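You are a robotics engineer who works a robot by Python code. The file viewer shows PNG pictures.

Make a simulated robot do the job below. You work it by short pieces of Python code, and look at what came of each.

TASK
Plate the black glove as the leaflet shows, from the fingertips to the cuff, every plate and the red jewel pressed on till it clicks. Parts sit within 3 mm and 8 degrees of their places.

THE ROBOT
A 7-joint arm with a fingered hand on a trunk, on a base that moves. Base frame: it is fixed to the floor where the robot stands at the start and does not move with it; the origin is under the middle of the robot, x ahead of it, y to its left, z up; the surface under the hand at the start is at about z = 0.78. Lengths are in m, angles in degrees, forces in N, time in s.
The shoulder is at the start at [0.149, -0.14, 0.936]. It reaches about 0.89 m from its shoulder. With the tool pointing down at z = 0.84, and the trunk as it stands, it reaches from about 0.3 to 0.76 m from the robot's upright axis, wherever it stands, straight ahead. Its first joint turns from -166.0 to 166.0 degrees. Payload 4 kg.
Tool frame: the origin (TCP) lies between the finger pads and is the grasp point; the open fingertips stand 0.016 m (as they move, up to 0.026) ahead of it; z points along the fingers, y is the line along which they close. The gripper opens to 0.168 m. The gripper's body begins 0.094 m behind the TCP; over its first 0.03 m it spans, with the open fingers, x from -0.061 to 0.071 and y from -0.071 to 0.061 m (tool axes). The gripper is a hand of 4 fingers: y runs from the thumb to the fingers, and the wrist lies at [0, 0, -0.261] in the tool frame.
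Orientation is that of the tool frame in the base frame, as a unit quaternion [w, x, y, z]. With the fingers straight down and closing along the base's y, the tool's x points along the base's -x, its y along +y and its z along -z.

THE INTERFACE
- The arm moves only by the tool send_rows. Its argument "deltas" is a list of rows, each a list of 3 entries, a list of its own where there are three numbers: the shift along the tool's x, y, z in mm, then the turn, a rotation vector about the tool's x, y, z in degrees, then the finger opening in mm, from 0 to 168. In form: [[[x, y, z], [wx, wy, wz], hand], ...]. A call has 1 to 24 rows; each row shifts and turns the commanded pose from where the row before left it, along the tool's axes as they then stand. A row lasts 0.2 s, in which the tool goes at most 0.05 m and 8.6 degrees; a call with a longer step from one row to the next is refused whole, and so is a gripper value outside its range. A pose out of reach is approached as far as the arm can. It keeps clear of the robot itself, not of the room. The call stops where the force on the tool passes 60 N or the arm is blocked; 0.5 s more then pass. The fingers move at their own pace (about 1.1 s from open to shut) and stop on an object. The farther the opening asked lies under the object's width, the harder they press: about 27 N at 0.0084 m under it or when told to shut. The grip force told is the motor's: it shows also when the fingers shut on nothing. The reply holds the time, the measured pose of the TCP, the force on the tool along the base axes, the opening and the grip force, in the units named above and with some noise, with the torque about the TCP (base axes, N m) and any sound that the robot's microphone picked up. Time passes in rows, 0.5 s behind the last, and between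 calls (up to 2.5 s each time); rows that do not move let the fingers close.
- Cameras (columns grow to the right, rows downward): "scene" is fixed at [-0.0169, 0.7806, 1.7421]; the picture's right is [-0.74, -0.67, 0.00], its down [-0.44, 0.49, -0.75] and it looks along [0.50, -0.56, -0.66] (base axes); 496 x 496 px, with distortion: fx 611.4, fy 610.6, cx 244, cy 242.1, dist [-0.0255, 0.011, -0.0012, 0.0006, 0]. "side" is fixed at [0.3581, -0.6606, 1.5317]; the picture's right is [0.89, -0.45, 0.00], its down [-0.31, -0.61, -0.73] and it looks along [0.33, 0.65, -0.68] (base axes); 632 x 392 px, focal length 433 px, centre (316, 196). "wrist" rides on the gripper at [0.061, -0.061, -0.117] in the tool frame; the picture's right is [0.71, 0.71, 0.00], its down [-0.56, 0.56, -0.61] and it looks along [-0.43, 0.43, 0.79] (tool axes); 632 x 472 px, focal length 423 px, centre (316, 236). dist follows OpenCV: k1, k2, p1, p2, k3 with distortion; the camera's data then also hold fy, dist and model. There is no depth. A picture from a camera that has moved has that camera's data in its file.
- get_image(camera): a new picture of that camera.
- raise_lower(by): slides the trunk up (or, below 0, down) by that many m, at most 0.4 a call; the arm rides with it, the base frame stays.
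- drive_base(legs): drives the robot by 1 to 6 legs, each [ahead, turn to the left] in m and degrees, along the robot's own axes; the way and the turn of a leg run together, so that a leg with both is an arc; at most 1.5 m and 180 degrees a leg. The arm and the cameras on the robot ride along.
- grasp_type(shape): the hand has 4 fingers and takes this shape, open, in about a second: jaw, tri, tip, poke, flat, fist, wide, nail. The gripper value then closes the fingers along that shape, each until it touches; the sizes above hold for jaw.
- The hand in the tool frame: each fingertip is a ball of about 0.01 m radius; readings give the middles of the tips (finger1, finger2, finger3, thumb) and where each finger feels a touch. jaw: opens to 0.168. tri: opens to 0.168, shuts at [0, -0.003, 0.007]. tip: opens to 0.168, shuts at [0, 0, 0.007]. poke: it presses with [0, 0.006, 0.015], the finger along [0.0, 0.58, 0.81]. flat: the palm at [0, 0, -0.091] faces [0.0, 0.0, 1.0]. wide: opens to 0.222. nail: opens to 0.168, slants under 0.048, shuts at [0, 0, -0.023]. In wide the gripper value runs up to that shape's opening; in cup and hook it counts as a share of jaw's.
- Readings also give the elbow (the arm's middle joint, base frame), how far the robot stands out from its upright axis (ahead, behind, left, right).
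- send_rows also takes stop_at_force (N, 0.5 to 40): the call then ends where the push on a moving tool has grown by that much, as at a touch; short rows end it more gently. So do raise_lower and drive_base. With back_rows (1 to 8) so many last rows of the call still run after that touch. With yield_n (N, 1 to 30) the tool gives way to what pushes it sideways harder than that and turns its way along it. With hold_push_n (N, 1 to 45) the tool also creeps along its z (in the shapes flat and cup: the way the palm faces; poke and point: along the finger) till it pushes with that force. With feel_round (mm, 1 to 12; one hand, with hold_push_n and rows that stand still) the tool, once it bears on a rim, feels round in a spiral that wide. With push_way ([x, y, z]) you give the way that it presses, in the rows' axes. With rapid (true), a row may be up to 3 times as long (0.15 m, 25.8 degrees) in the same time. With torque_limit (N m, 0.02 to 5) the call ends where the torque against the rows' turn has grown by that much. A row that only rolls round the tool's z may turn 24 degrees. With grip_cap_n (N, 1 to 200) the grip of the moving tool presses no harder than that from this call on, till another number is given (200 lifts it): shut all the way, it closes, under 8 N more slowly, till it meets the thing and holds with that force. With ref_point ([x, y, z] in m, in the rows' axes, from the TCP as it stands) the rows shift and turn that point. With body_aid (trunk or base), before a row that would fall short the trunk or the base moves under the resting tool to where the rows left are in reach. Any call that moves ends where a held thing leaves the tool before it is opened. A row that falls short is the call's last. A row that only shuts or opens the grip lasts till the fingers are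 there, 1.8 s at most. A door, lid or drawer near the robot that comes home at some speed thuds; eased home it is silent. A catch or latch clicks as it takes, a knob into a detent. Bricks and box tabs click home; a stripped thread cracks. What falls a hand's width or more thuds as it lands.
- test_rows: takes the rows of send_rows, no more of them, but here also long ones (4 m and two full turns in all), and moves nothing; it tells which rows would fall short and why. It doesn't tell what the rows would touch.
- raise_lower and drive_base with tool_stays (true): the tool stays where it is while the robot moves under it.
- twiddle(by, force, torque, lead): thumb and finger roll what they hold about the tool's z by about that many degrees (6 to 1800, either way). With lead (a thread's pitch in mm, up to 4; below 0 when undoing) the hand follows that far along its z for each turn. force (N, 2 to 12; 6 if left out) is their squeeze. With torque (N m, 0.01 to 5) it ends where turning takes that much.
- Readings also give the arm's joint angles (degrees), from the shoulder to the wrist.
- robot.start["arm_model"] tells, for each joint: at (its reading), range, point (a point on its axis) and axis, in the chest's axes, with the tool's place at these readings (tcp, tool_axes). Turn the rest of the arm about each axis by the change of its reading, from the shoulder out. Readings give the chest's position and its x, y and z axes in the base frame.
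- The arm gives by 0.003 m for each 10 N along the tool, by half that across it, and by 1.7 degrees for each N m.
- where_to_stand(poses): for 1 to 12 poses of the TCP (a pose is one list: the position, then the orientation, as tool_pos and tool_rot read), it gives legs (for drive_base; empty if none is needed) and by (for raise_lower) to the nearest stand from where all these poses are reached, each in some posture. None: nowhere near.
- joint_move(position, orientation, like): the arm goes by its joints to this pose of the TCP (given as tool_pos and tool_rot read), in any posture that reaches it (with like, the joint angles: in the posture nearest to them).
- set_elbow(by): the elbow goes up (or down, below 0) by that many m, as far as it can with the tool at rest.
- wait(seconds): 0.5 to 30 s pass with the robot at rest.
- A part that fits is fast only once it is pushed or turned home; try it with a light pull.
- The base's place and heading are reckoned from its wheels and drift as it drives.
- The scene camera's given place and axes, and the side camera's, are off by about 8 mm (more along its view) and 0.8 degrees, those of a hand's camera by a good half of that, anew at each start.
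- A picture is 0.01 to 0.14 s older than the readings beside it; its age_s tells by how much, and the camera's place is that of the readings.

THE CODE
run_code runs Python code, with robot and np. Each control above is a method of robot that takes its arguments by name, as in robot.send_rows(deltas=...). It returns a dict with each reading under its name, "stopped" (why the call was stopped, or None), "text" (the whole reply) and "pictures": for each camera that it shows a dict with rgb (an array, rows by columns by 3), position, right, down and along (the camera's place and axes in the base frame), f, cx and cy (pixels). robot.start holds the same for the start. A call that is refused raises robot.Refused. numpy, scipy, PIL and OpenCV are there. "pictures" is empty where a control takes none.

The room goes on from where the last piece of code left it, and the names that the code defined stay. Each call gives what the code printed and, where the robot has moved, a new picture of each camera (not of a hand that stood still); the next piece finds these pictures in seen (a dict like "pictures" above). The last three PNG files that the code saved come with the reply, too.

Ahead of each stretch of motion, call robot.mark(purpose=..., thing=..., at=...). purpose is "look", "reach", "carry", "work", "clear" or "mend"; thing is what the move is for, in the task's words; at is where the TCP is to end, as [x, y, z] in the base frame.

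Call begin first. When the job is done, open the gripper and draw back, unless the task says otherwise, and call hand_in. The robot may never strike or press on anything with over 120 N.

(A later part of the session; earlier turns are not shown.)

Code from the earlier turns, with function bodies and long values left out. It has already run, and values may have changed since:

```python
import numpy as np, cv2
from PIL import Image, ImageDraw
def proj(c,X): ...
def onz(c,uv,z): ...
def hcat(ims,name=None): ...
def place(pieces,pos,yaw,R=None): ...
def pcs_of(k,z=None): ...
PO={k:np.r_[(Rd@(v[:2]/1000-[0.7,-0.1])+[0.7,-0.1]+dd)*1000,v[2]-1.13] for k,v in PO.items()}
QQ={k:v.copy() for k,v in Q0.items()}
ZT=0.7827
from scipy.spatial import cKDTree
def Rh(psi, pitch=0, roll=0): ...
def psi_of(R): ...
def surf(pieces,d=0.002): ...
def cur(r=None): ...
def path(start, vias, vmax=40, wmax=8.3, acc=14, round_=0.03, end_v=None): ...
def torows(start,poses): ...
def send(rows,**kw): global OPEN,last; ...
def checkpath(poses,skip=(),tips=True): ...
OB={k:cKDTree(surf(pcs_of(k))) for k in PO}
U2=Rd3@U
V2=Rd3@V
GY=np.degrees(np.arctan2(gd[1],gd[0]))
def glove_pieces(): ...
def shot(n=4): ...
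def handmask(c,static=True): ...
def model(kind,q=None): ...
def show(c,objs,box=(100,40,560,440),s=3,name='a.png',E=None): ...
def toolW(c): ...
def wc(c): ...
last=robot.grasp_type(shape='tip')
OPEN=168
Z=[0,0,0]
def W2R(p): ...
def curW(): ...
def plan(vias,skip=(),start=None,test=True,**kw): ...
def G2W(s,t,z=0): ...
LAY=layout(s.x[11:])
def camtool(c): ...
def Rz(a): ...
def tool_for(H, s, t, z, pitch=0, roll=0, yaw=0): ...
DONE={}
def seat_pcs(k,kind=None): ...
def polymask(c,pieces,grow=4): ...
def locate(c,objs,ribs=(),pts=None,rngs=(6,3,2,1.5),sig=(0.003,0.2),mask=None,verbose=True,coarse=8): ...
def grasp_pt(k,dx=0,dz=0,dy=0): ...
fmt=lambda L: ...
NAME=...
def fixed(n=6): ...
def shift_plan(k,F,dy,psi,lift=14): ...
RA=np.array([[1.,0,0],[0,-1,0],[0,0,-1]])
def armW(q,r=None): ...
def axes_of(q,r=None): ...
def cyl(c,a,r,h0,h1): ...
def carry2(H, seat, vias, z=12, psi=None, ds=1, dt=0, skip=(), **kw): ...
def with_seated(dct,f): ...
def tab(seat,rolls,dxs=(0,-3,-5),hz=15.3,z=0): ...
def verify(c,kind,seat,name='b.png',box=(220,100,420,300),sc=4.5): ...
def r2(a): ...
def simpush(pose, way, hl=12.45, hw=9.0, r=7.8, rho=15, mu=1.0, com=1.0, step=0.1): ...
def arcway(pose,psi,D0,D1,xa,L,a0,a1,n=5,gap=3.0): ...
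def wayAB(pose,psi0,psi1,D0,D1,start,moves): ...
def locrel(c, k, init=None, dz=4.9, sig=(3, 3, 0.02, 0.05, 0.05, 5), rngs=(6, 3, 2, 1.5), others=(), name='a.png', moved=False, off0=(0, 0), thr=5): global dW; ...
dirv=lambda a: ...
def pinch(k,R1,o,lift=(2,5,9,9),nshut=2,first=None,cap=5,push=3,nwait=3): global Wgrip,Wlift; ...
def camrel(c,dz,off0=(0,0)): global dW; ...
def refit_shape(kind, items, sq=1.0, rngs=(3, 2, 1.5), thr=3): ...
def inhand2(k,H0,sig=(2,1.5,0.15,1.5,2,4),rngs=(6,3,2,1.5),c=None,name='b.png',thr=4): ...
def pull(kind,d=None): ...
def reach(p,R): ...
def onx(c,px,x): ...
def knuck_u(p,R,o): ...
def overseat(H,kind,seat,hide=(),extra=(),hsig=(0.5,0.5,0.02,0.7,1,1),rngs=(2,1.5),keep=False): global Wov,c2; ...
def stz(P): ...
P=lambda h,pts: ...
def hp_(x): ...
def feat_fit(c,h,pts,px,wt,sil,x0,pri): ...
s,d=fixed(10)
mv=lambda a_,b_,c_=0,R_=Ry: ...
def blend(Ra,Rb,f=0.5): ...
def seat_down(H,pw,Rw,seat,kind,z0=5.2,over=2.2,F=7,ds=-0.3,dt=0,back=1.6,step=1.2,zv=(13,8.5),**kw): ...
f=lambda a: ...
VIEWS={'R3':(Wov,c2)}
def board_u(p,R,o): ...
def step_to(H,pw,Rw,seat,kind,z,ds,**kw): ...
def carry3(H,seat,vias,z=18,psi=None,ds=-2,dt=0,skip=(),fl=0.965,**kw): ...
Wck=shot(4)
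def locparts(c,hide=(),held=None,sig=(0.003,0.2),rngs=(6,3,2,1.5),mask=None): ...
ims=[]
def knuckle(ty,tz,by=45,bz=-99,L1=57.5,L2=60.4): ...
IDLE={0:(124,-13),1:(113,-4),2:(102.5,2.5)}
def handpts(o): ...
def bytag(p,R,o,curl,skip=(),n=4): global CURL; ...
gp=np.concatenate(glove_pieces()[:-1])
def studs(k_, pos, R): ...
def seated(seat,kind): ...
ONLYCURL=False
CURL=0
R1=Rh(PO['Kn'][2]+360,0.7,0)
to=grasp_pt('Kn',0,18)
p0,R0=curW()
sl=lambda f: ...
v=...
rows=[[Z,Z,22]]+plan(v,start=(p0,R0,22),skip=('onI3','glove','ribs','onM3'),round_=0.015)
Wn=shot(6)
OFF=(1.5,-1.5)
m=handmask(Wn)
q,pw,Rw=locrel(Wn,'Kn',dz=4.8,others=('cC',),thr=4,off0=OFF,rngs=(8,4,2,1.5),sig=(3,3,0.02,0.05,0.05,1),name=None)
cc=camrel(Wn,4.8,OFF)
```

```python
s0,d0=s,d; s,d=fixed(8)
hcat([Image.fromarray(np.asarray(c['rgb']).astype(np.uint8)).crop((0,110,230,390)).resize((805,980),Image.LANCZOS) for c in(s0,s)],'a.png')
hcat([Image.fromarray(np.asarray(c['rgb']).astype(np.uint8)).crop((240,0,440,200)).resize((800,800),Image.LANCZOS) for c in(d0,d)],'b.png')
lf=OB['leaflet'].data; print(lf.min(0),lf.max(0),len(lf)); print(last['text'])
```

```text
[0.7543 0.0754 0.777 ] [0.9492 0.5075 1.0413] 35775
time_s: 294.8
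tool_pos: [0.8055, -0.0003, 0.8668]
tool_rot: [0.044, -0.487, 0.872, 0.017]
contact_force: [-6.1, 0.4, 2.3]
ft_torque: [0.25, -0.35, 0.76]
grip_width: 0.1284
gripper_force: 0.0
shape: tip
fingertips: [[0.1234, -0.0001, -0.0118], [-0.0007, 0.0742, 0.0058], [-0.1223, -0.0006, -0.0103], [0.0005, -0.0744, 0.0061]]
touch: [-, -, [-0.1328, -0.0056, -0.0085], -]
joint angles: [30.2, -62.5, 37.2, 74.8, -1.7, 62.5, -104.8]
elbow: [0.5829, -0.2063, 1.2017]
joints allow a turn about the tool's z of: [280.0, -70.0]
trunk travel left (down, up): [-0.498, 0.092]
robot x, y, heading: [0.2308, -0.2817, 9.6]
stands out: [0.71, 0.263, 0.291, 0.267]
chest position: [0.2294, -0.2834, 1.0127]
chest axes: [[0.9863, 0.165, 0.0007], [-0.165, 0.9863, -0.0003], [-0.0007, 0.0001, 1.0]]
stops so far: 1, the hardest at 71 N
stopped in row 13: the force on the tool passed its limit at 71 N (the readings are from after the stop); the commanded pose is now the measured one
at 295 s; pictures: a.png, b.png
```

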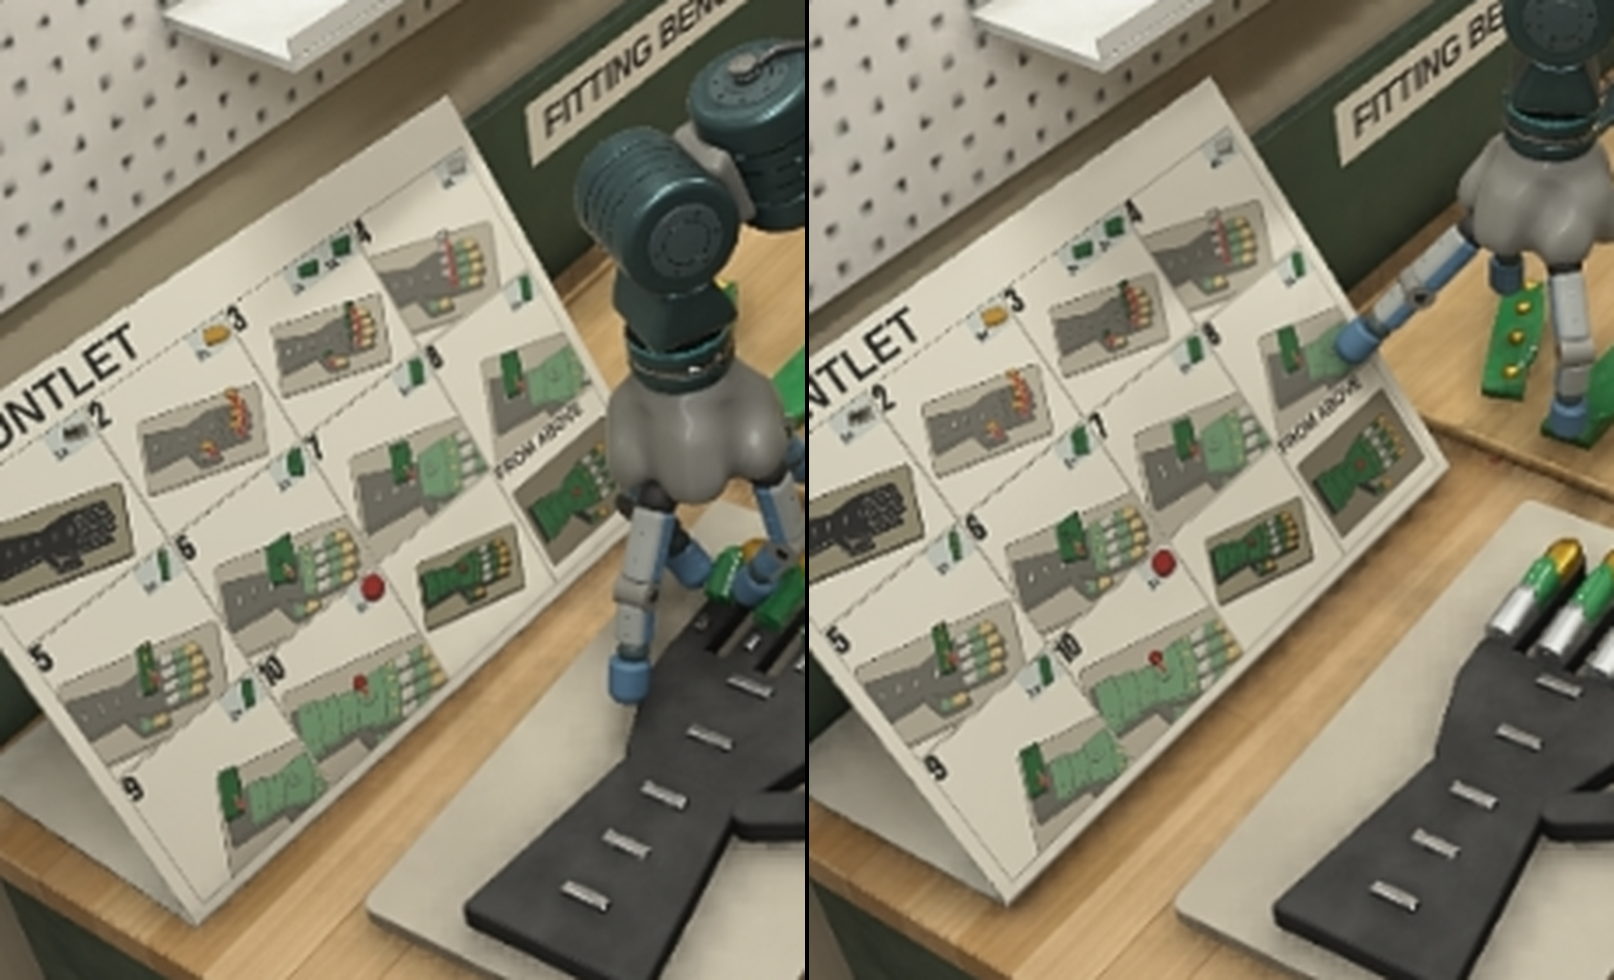

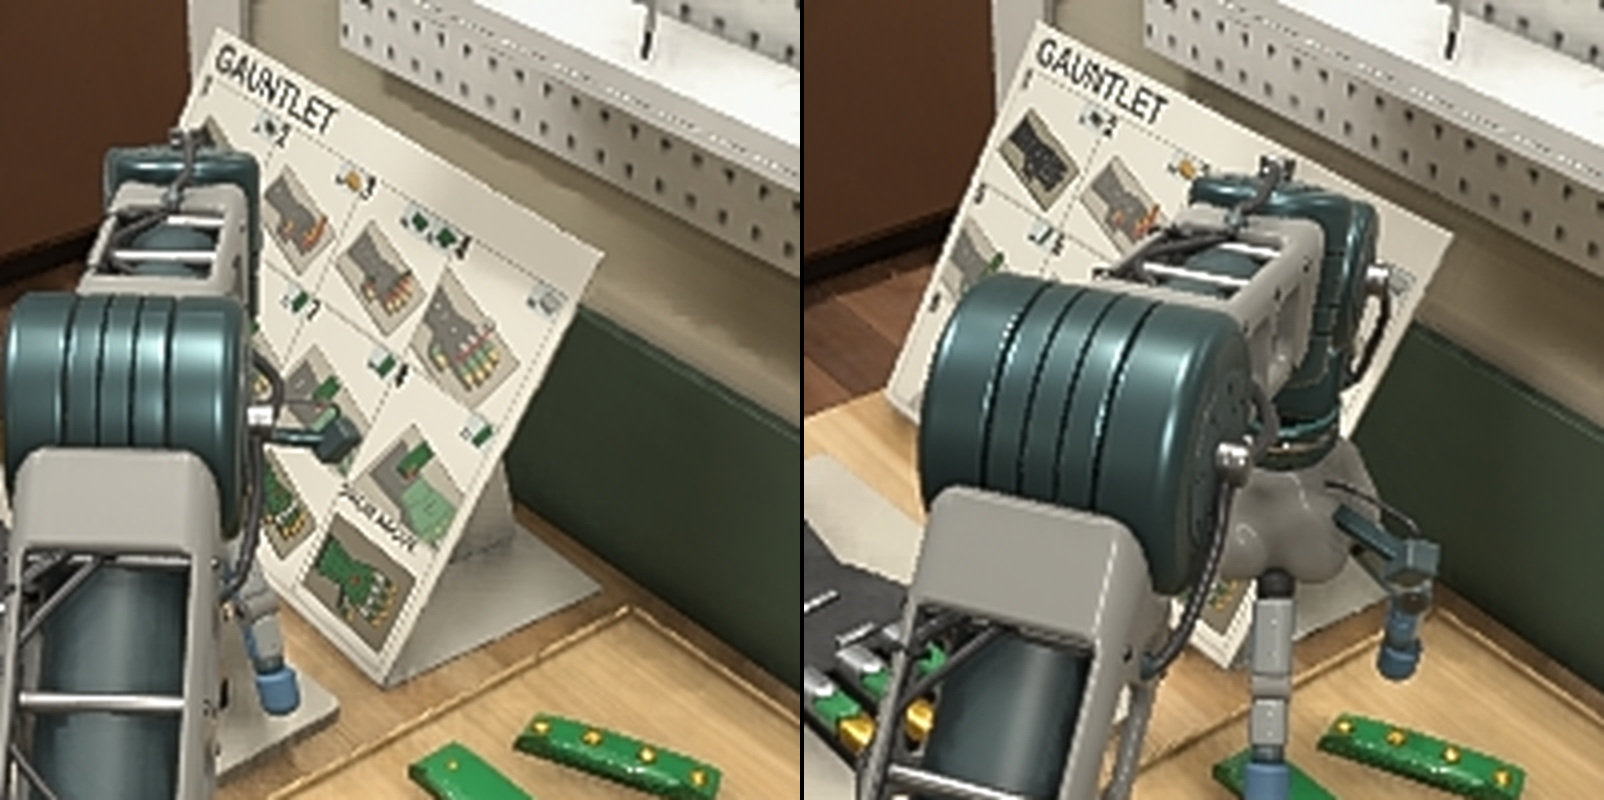

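```python
def plan(vias,skip=(),start=None,test=True,minc=0.0,**kw):
    st=start or (*curW(),OPEN); poses=path(st,vias,**kw); rows=torows(st,poses); c_=checkpath(poses,skip)
    print(len(rows),'rows, clearance',c_)
    if c_[0]<minc: raise RuntimeError('path touches: %s'%(c_,))
    if test:
        tr=rows if len(rows)<=24 else torows(st,[poses[int(i)] for i in np.linspace(0,len(poses)-1,24)])
        t=robot.test_rows(deltas=tr)['text'].split('\n')[0]; print(t)
        if 'every row' not in t: raise RuntimeError(t)
    return rows
p0,R0=curW(); dirn=-U2*0.9-V2*0.35
poses=[(p0+dirn*a_/1000,R0,128) for a_ in(2,4,6.5,9.5,13,17,22)]
robot.mark(purpose='mend',thing='leaflet',at=W2R(poses[-1][0]).tolist())
send(torows((p0,R0),poses))
s,d=fixed(8)
hcat([Image.fromarray(np.asarray(c['rgb']).astype(np.uint8)).crop((0,110,230,390)).resize((805,980),Image.LANCZOS) for c in(s0,s)],'a.png')
```

```text
t 296.6 pos [788.  -11.9 867.2] psi 236.3 z [ 0.053  0.062 -0.997] F [1.1, 0.7, -1.3] w 126.6 gf 0.1 q [32.4, -65.9, 34.2, 79.7, -0.9, 61.5, -102.5] stop None {"joints allow a turn about the tool's z of": [280.0, -70.0], 'stops so far': '1, the hardest at 71 N'}
at 297 s; pictures: scene, wrist, side, a.png
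```

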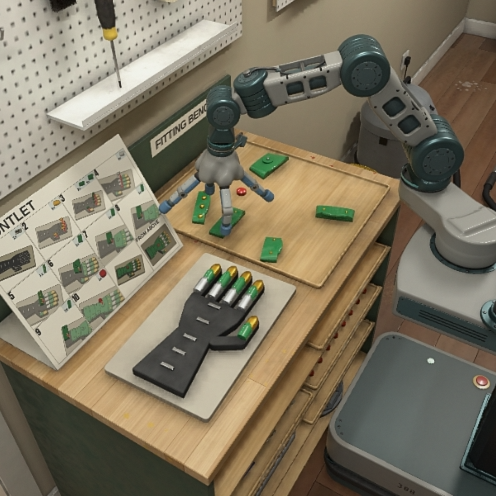

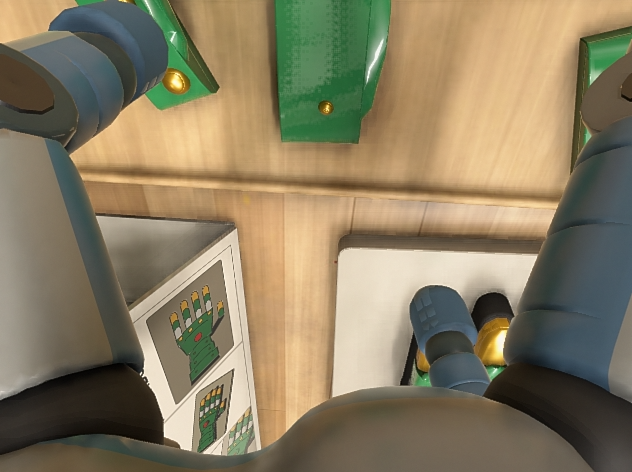

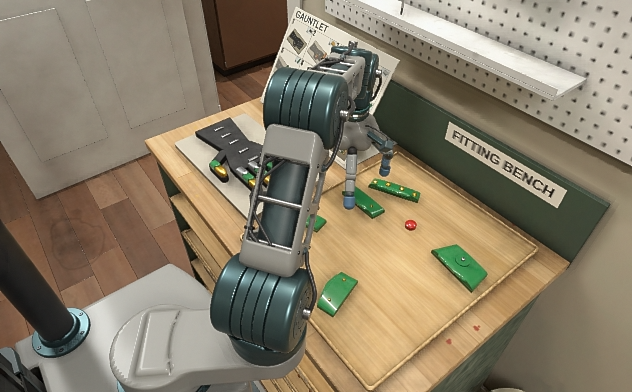

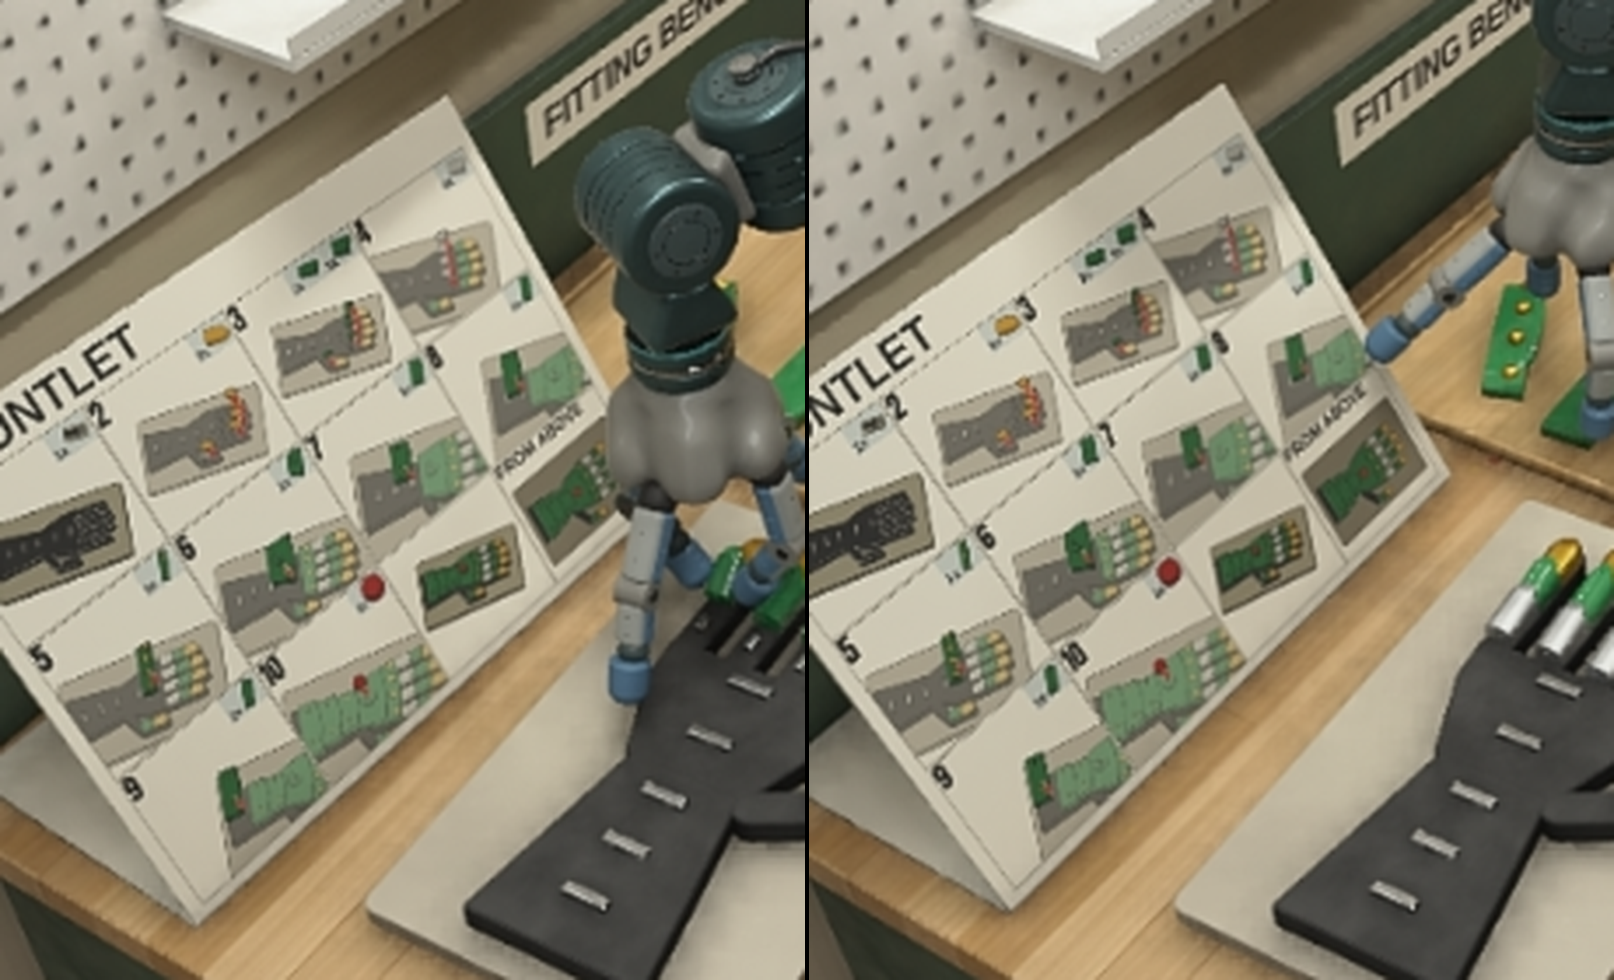

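```python
A0=onz(s,np.array([(189.6,251.8),(55.8,373.5)]),ZT-0.003); A1=onz(s,np.array([(182.6,245.5),(56.6,369.8)]),ZT-0.003)
print('shift mm',((A1-A0)*1000).round(1),'turn',np.degrees(np.arctan2(*(A1[1]-A1[0])[1::-1])-np.arctan2(*(A0[1]-A0[0])[1::-1])).round(1))
ang=np.arctan2(*(A1[1]-A1[0])[1::-1])-np.arctan2(*(A0[1]-A0[0])[1::-1])
lf2=(lf-A0[0])@Rz(np.degrees(ang)).T+A1[0]; OB['leaflet']=cKDTree(lf2)
# the stand's flat foot behind it
foot=np.array([A1[0]+a_*U2+b_*V2+[0,0,0.004] for a_ in np.arange(0,0.19,0.004) for b_ in np.arange(0,0.05,0.004)]); OB['leaflet']=cKDTree(np.r_[lf2,foot])
show(s,[],(0,110,230,390),3.5,'a.png',[proj(s,lf2[::60])])
CURL=0; p0,R0=curW(); print(bytag(p0,R0,128,0))
R1=Rh(PO['Kn'][2]+360,0.7,0); to=grasp_pt('Kn',0,18)
v=[(np.array([0.815,-0.045,0.856]),blend(R0,R1,0.55),138),(np.array([0.875,-0.060,0.832]),R1,138),(to,R1,138)]
rows=plan(v,start=(p0,R0,128),round_=0.015,minc=3)
print([bytag(*p_[:3],0,n=2) for p_ in path((p0,R0,128),v,round_=0.015)])
```

```text
shift mm [[28.4 -5.3 -0. ]
 [ 6.  -6.4  0. ]] turn 3.0
[(18.6, 'leaflet', 'idle-'), (47.4, 'Kn', 'tip-'), (58.4, 'rim', 'tip+'), (60.0, 'cC', 'tip-')]
7 rows, clearance (np.float64(3.9), 'leaflet', 'idle', 1)
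every row is in reach
[[(12.9, 'leaflet', 'idle-'), (46.2, 'Kn', 'tip-')], [(3.9, 'leaflet', 'idle-'), (44.1, 'Kn', 'tip-')], [(30.0, 'leaflet', 'idle-'), (41.2, 'Kn', 'tip-')], [(28.9, 'Kn', 'tip-'), (35.7, 'cC', 'tip+')], [(20.6, 'Kn', 'tip-'), (29.7, 'cC', 'tip+')], [(15.0, 'Kn', 'tip-'), (29.5, 'rim', 'tip+')], [(14.8, 'Kn', 'tip+'), (26.2, 'backboard', 'idle-')]]
at 297 s; pictures: scene, wrist, side, a.png
```

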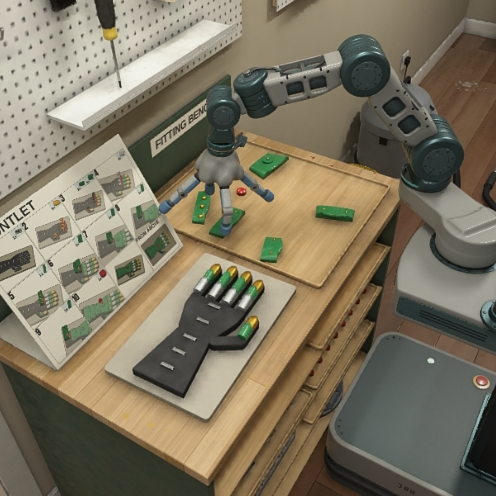

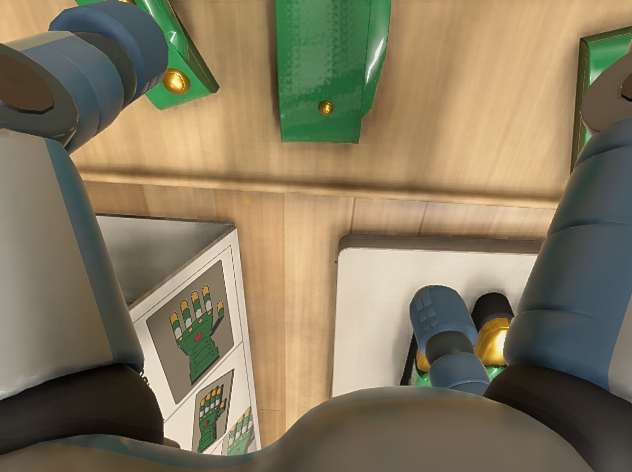

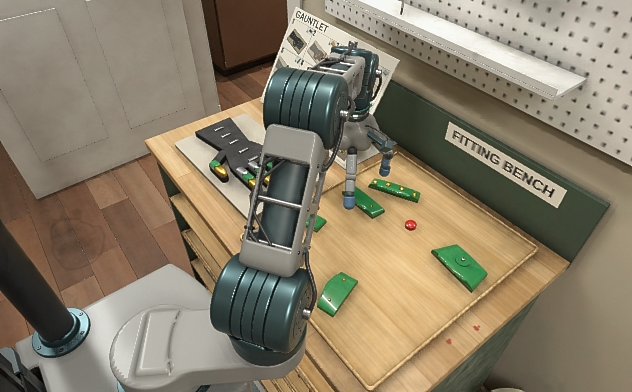

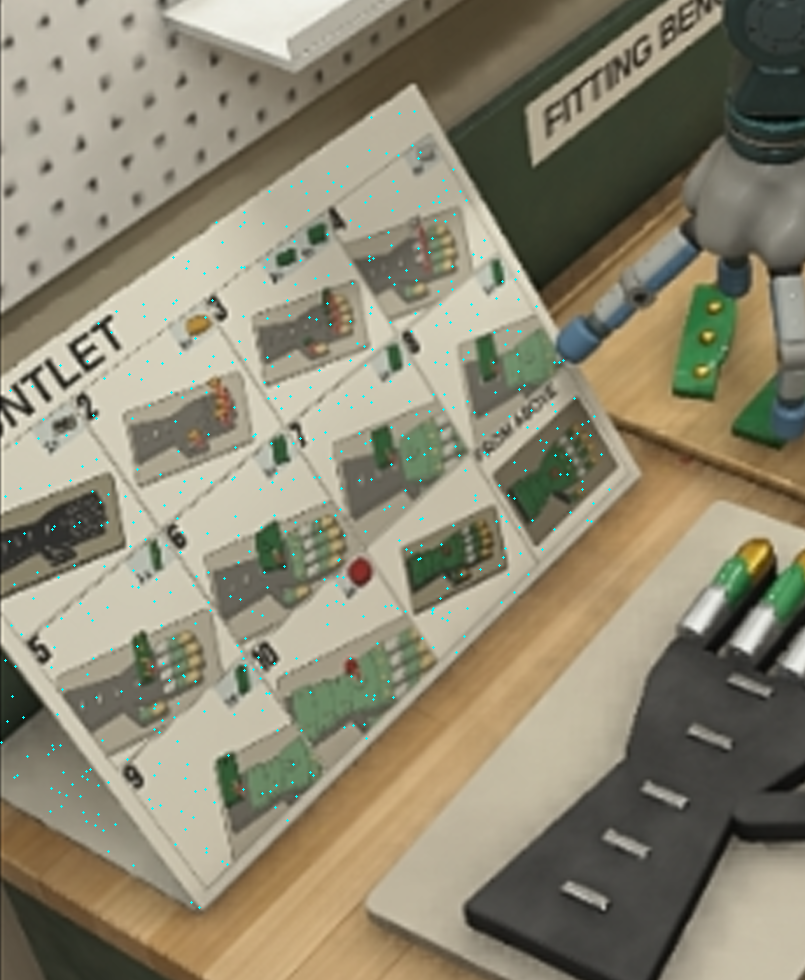

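```python
import inspect
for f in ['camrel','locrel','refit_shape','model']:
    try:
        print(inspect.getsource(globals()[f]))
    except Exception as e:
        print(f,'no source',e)
print(QQ['Kn'],QQ['Bk'],QQ['cA'],QQ['cB'],QQ['cC'],QQ['jewel'])
s_,d_=fixed(4)
from PIL import Image
Image.fromarray(cv2.resize(np.clip(s_['rgb'],0,255).astype(np.uint8),None,fx=2.2,fy=2.2,interpolation=cv2.INTER_CUBIC)).save('a.png')
Image.fromarray(cv2.resize(np.clip(d_['rgb'],0,255).astype(np.uint8),None,fx=2.2,fy=2.2,interpolation=cv2.INTER_CUBIC)).save('b.png')
w_=shot(3)
Image.fromarray(cv2.resize(np.clip(w_['rgb'],0,255).astype(np.uint8),None,fx=2,fy=2,interpolation=cv2.INTER_CUBIC)).save('c.png')
print(cur(),OPEN)
```

```text
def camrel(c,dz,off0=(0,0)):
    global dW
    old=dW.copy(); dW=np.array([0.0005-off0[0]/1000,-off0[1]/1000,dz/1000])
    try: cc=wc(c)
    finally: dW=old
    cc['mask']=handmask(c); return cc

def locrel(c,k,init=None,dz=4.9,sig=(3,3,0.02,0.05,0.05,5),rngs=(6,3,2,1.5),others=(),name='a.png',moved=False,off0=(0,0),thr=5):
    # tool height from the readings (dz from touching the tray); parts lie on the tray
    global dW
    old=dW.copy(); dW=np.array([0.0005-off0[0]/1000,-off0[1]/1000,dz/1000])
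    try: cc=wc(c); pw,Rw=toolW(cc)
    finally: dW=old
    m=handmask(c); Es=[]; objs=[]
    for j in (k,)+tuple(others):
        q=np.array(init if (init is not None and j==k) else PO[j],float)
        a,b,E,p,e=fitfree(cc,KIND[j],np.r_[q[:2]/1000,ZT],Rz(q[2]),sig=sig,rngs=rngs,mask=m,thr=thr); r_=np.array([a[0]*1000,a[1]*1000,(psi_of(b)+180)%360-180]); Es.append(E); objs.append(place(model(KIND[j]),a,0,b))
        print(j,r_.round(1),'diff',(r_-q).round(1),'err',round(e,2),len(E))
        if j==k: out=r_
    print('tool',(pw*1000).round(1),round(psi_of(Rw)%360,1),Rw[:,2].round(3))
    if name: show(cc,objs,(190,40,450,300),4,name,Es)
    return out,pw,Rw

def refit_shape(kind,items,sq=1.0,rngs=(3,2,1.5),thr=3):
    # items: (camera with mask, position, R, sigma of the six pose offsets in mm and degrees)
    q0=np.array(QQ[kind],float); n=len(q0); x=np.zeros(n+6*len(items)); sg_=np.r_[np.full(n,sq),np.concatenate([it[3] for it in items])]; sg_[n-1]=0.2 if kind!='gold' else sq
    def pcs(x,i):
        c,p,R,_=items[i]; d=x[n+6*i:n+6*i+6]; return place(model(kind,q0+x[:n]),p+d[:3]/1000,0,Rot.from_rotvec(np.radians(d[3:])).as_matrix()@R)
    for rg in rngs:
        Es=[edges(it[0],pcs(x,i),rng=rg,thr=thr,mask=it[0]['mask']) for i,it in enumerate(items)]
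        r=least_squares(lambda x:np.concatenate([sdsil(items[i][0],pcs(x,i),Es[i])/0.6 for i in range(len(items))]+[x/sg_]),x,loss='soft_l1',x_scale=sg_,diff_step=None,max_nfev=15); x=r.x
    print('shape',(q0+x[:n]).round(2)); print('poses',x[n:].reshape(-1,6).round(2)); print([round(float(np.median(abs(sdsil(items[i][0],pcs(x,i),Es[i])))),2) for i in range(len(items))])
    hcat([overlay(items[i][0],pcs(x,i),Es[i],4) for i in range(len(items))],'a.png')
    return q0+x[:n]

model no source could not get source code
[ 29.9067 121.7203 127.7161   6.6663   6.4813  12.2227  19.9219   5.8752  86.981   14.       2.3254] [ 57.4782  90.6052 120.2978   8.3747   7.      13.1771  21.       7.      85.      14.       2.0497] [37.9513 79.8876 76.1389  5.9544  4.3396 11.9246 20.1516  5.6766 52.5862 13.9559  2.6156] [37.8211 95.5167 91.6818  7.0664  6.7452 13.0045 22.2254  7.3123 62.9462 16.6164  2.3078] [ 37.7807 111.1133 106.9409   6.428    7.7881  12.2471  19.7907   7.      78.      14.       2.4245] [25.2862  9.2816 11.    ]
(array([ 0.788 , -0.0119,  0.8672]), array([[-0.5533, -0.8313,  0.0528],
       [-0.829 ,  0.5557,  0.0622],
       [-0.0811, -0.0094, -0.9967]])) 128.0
at 297 s; pictures: a.png, b.png, c.png
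```

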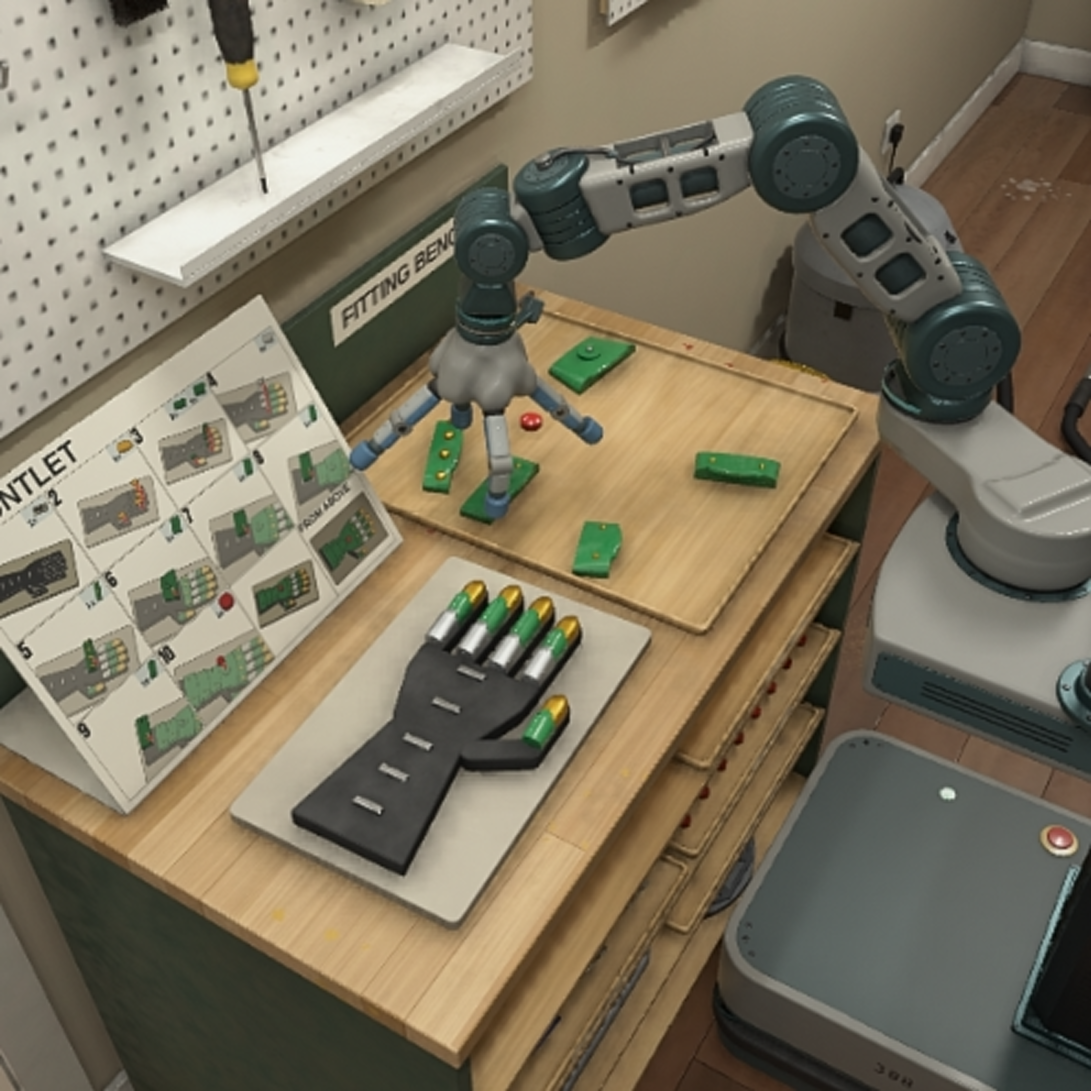

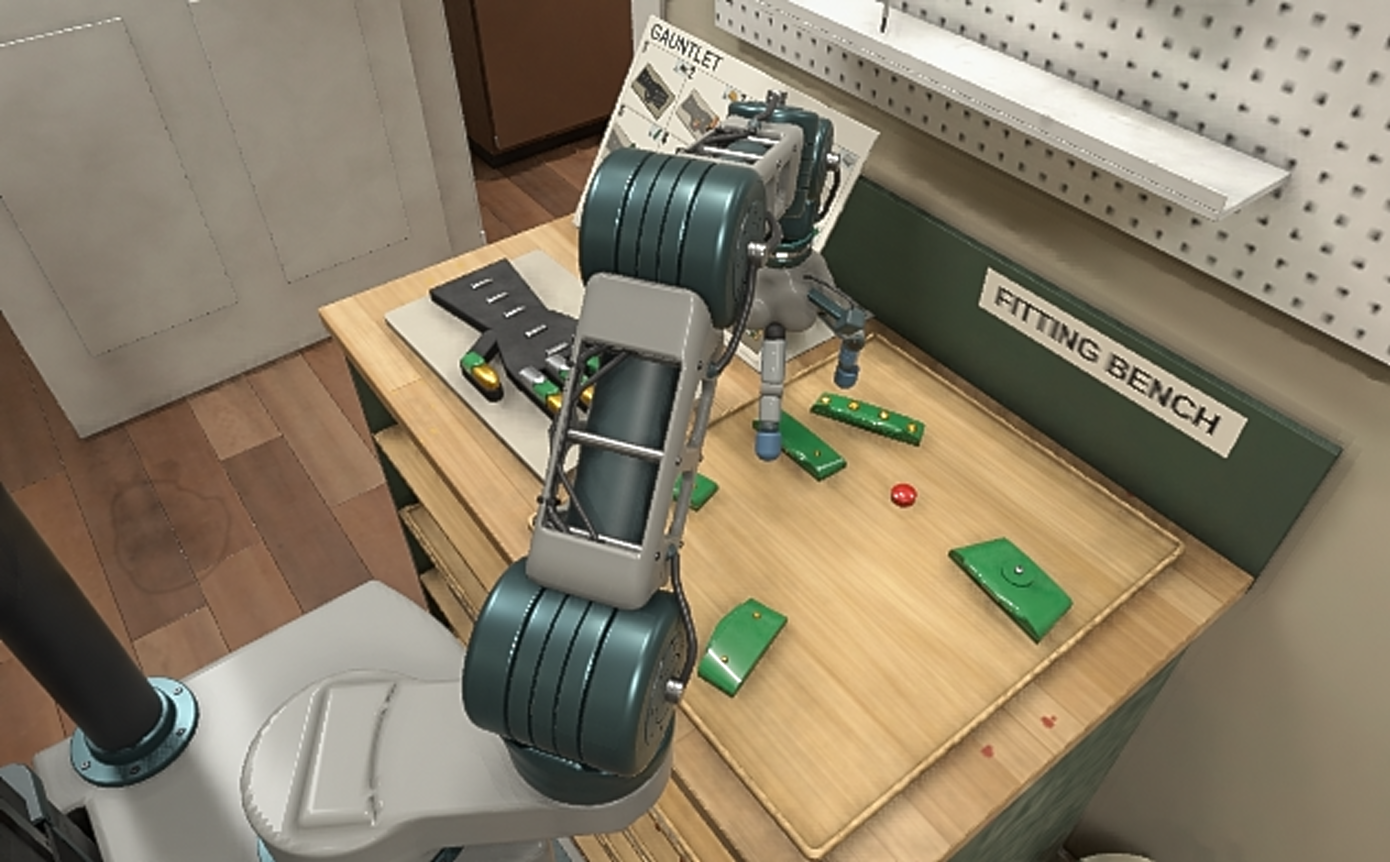

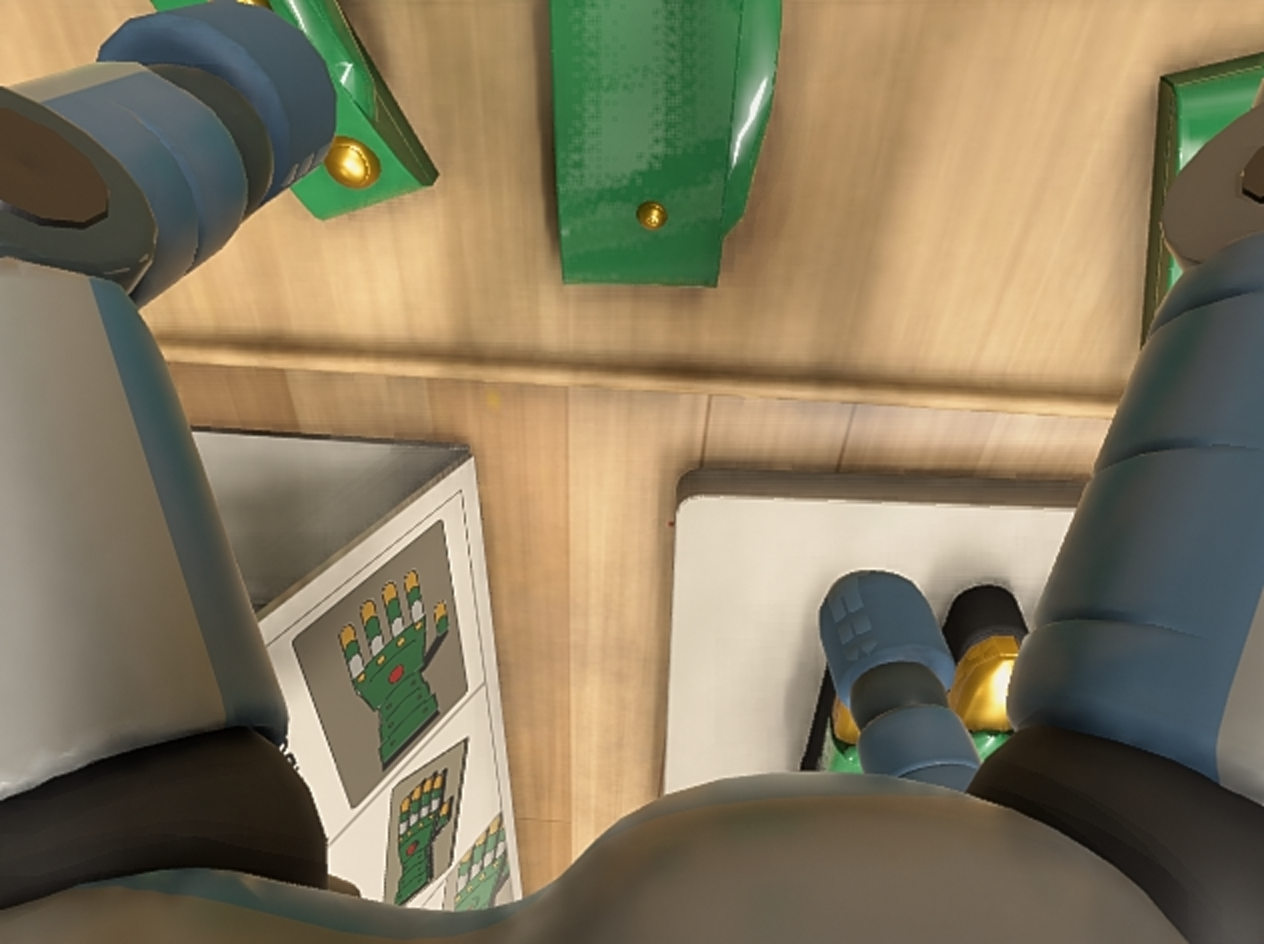

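```python
p0,R0=curW(); to=grasp_pt('Kn',0,18); R1=Rh(215.8,0.7,0); print(p0,to)
CURL=0
print(fmt(bytag(p0,R0,128,0)), fmt(bytag(to,R1,138,0,n=6)))
def show_path(v,start=None,skip=(),curl=0,**kw):
    st=start or (*curW(),OPEN); poses=path(st,v,**kw)
    for p_,R_,o_ in poses: print((p_*1000).round(0),round(psi_of(R_)%360,1),round(o_),fmt(bytag(p_,R_,o_,curl,skip=skip,n=3)))
    return poses
v=[(np.array([0.795,-0.050,0.860]),Rh(230,1.5,0),134),(np.array([0.84,-0.066,0.848]),Rh(221,0.7,0),138),(np.array([0.882,-0.062,0.830]),R1,138),(to,R1,138)]
ps=show_path(v,round_=0.02,acc=10)
```

```text
[ 0.7875 -0.0119  0.8622] [ 0.8906 -0.06    0.8164]
[(18.6, 'leaflet', 'idle-'), (47.4, 'Kn', 'tip-'), (58.4, 'rim', 'tip+'), (60.0, 'cC', 'tip-')] [(14.8, 'Kn', 'tip+'), (26.2, 'backboard', 'idle-'), (27.4, 'rim', 'tip+'), (30.7, 'rimb', 'idle-'), (31.6, 'cC', 'tip+'), (35.4, 'tray', 'idle-')]
[789. -18. 862.] 235.3 129 [(16.0, 'leaflet', 'idle-'), (47.3, 'Kn', 'tip-'), (57.7, 'rim', 'tip+')]
[791. -31. 861.] 233.1 131 [(11.0, 'leaflet', 'idle-'), (48.4, 'Kn', 'tip-'), (57.0, 'rim', 'tip+')]
[801. -49. 858.] 229.3 134 [(23.6, 'leaflet', 'idle-'), (49.3, 'Kn', 'tip-'), (54.2, 'cC', 'tip+')]
[830. -62. 850.] 223.0 137 [(38.1, 'cC', 'tip+'), (41.4, 'Kn', 'tip-'), (51.5, 'leaflet', 'idle-')]
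[859. -64. 840.] 218.6 138 [(29.1, 'Kn', 'tip-'), (31.3, 'cC', 'tip+'), (44.4, 'shelf', 'body-')]
[880. -62. 830.] 216.0 138 [(21.4, 'Kn', 'tip-'), (31.1, 'cC', 'tip+'), (35.8, 'shelf', 'body-')]
[888. -61. 820.] 215.8 138 [(16.0, 'Kn', 'tip-'), (28.6, 'backboard', 'idle-'), (29.9, 'rim', 'tip+')]
[891. -60. 816.] 215.8 138 [(14.8, 'Kn', 'tip+'), (26.2, 'backboard', 'idle-'), (27.4, 'rim', 'tip+')]
at 297 s; pictures: none, as the robot has not moved
```

```python
v=[(np.array([0.786,-0.052,0.862]),Rh(234,2.5,0),134),(np.array([0.84,-0.070,0.848]),Rh(222,0.7,0),138),(np.array([0.882,-0.062,0.830]),R1,138),(to,R1,138)]
ps=show_path(v,round_=0.02,acc=10)
rows=plan(v,round_=0.02,acc=10,minc=12)
```

```text
[787. -19. 862.] 235.9 129 [(17.9, 'leaflet', 'idle-'), (47.9, 'Kn', 'tip-'), (57.9, 'rim', 'tip+')]
[787. -35. 862.] 235.0 131 [(16.8, 'leaflet', 'idle-'), (50.8, 'Kn', 'tip-'), (57.7, 'cC', 'tip-')]
[796. -54. 859.] 232.1 135 [(24.5, 'leaflet', 'idle-'), (51.8, 'Kn', 'tip-'), (57.4, 'cC', 'tip+')]
[827. -65. 851.] 224.9 137 [(37.3, 'cC', 'tip+'), (43.2, 'Kn', 'tip-'), (50.9, 'leaflet', 'idle-')]
[858. -67. 840.] 219.4 138 [(30.5, 'Kn', 'tip-'), (31.2, 'cC', 'tip+'), (45.6, 'shelf', 'body-')]
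[879. -63. 831.] 216.2 138 [(21.9, 'Kn', 'tip-'), (30.8, 'cC', 'tip+'), (36.0, 'shelf', 'body-')]
[888. -61. 820.] 215.8 138 [(16.0, 'Kn', 'tip-'), (28.8, 'backboard', 'idle-'), (30.0, 'rim', 'tip+')]
[891. -60. 816.] 215.8 138 [(14.8, 'Kn', 'tip+'), (26.2, 'backboard', 'idle-'), (27.4, 'rim', 'tip+')]
8 rows, clearance (np.float64(14.8), 'Kn', 'tip', 7)
every row is in reach
at 297 s; pictures: scene, wrist, side
```

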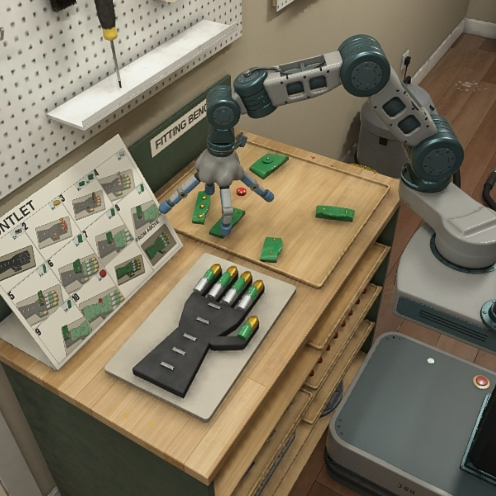

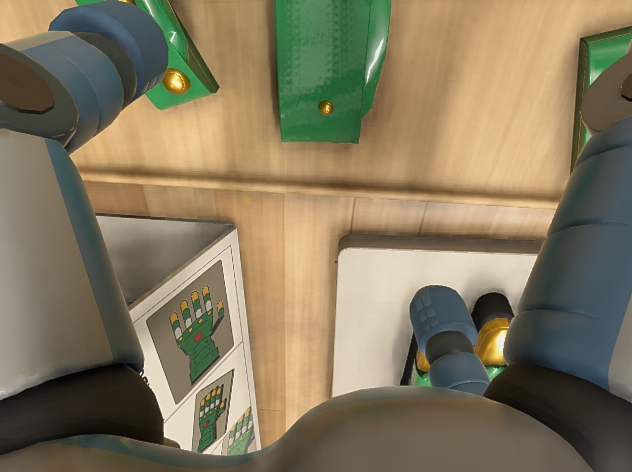

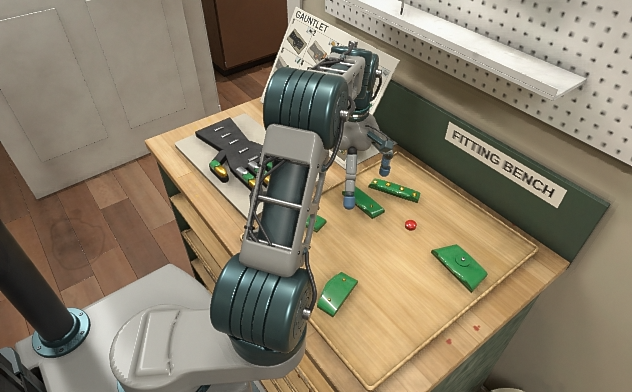

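```python
robot.mark(purpose='reach',thing=NAME['Kn'],at=W2R(to).tolist())
send(rows)
Wn=shot(6)
q,pw,Rw=locrel(Wn,'Kn',dz=4.8,off0=(3.2,-2.3),name=None)
cc=camrel(Wn,4.8,(3.2,-2.3))
show(cc,[place(model('Kn'),np.r_[q[:2]/1000,ZT],0,Rz(q[2]))],(0,0,632,472),2,'a.png')
```

```text
t 298.7 pos [890.5 -60.5 821.6] psi 215.6 z [-0.009 -0.005 -1.   ] F [0.2, 0.0, -0.2] w 136.3 gf 0.0 q [21.9, -42.0, 51.1, 59.6, 0.1, 69.9, -96.1] stop None {"joints allow a turn about the tool's z of": [280.0, -70.0], 'stops so far': '1, the hardest at 71 N'}
Kn [ 892.4  -59.4 -144.4] diff [ 1.9  0.6 -0.2] err 0.19 468
tool [893.4 -61.3 816.6] 215.6 [-0.008 -0.005 -1.   ]
at 299 s; pictures: scene, wrist, side, a.png
```

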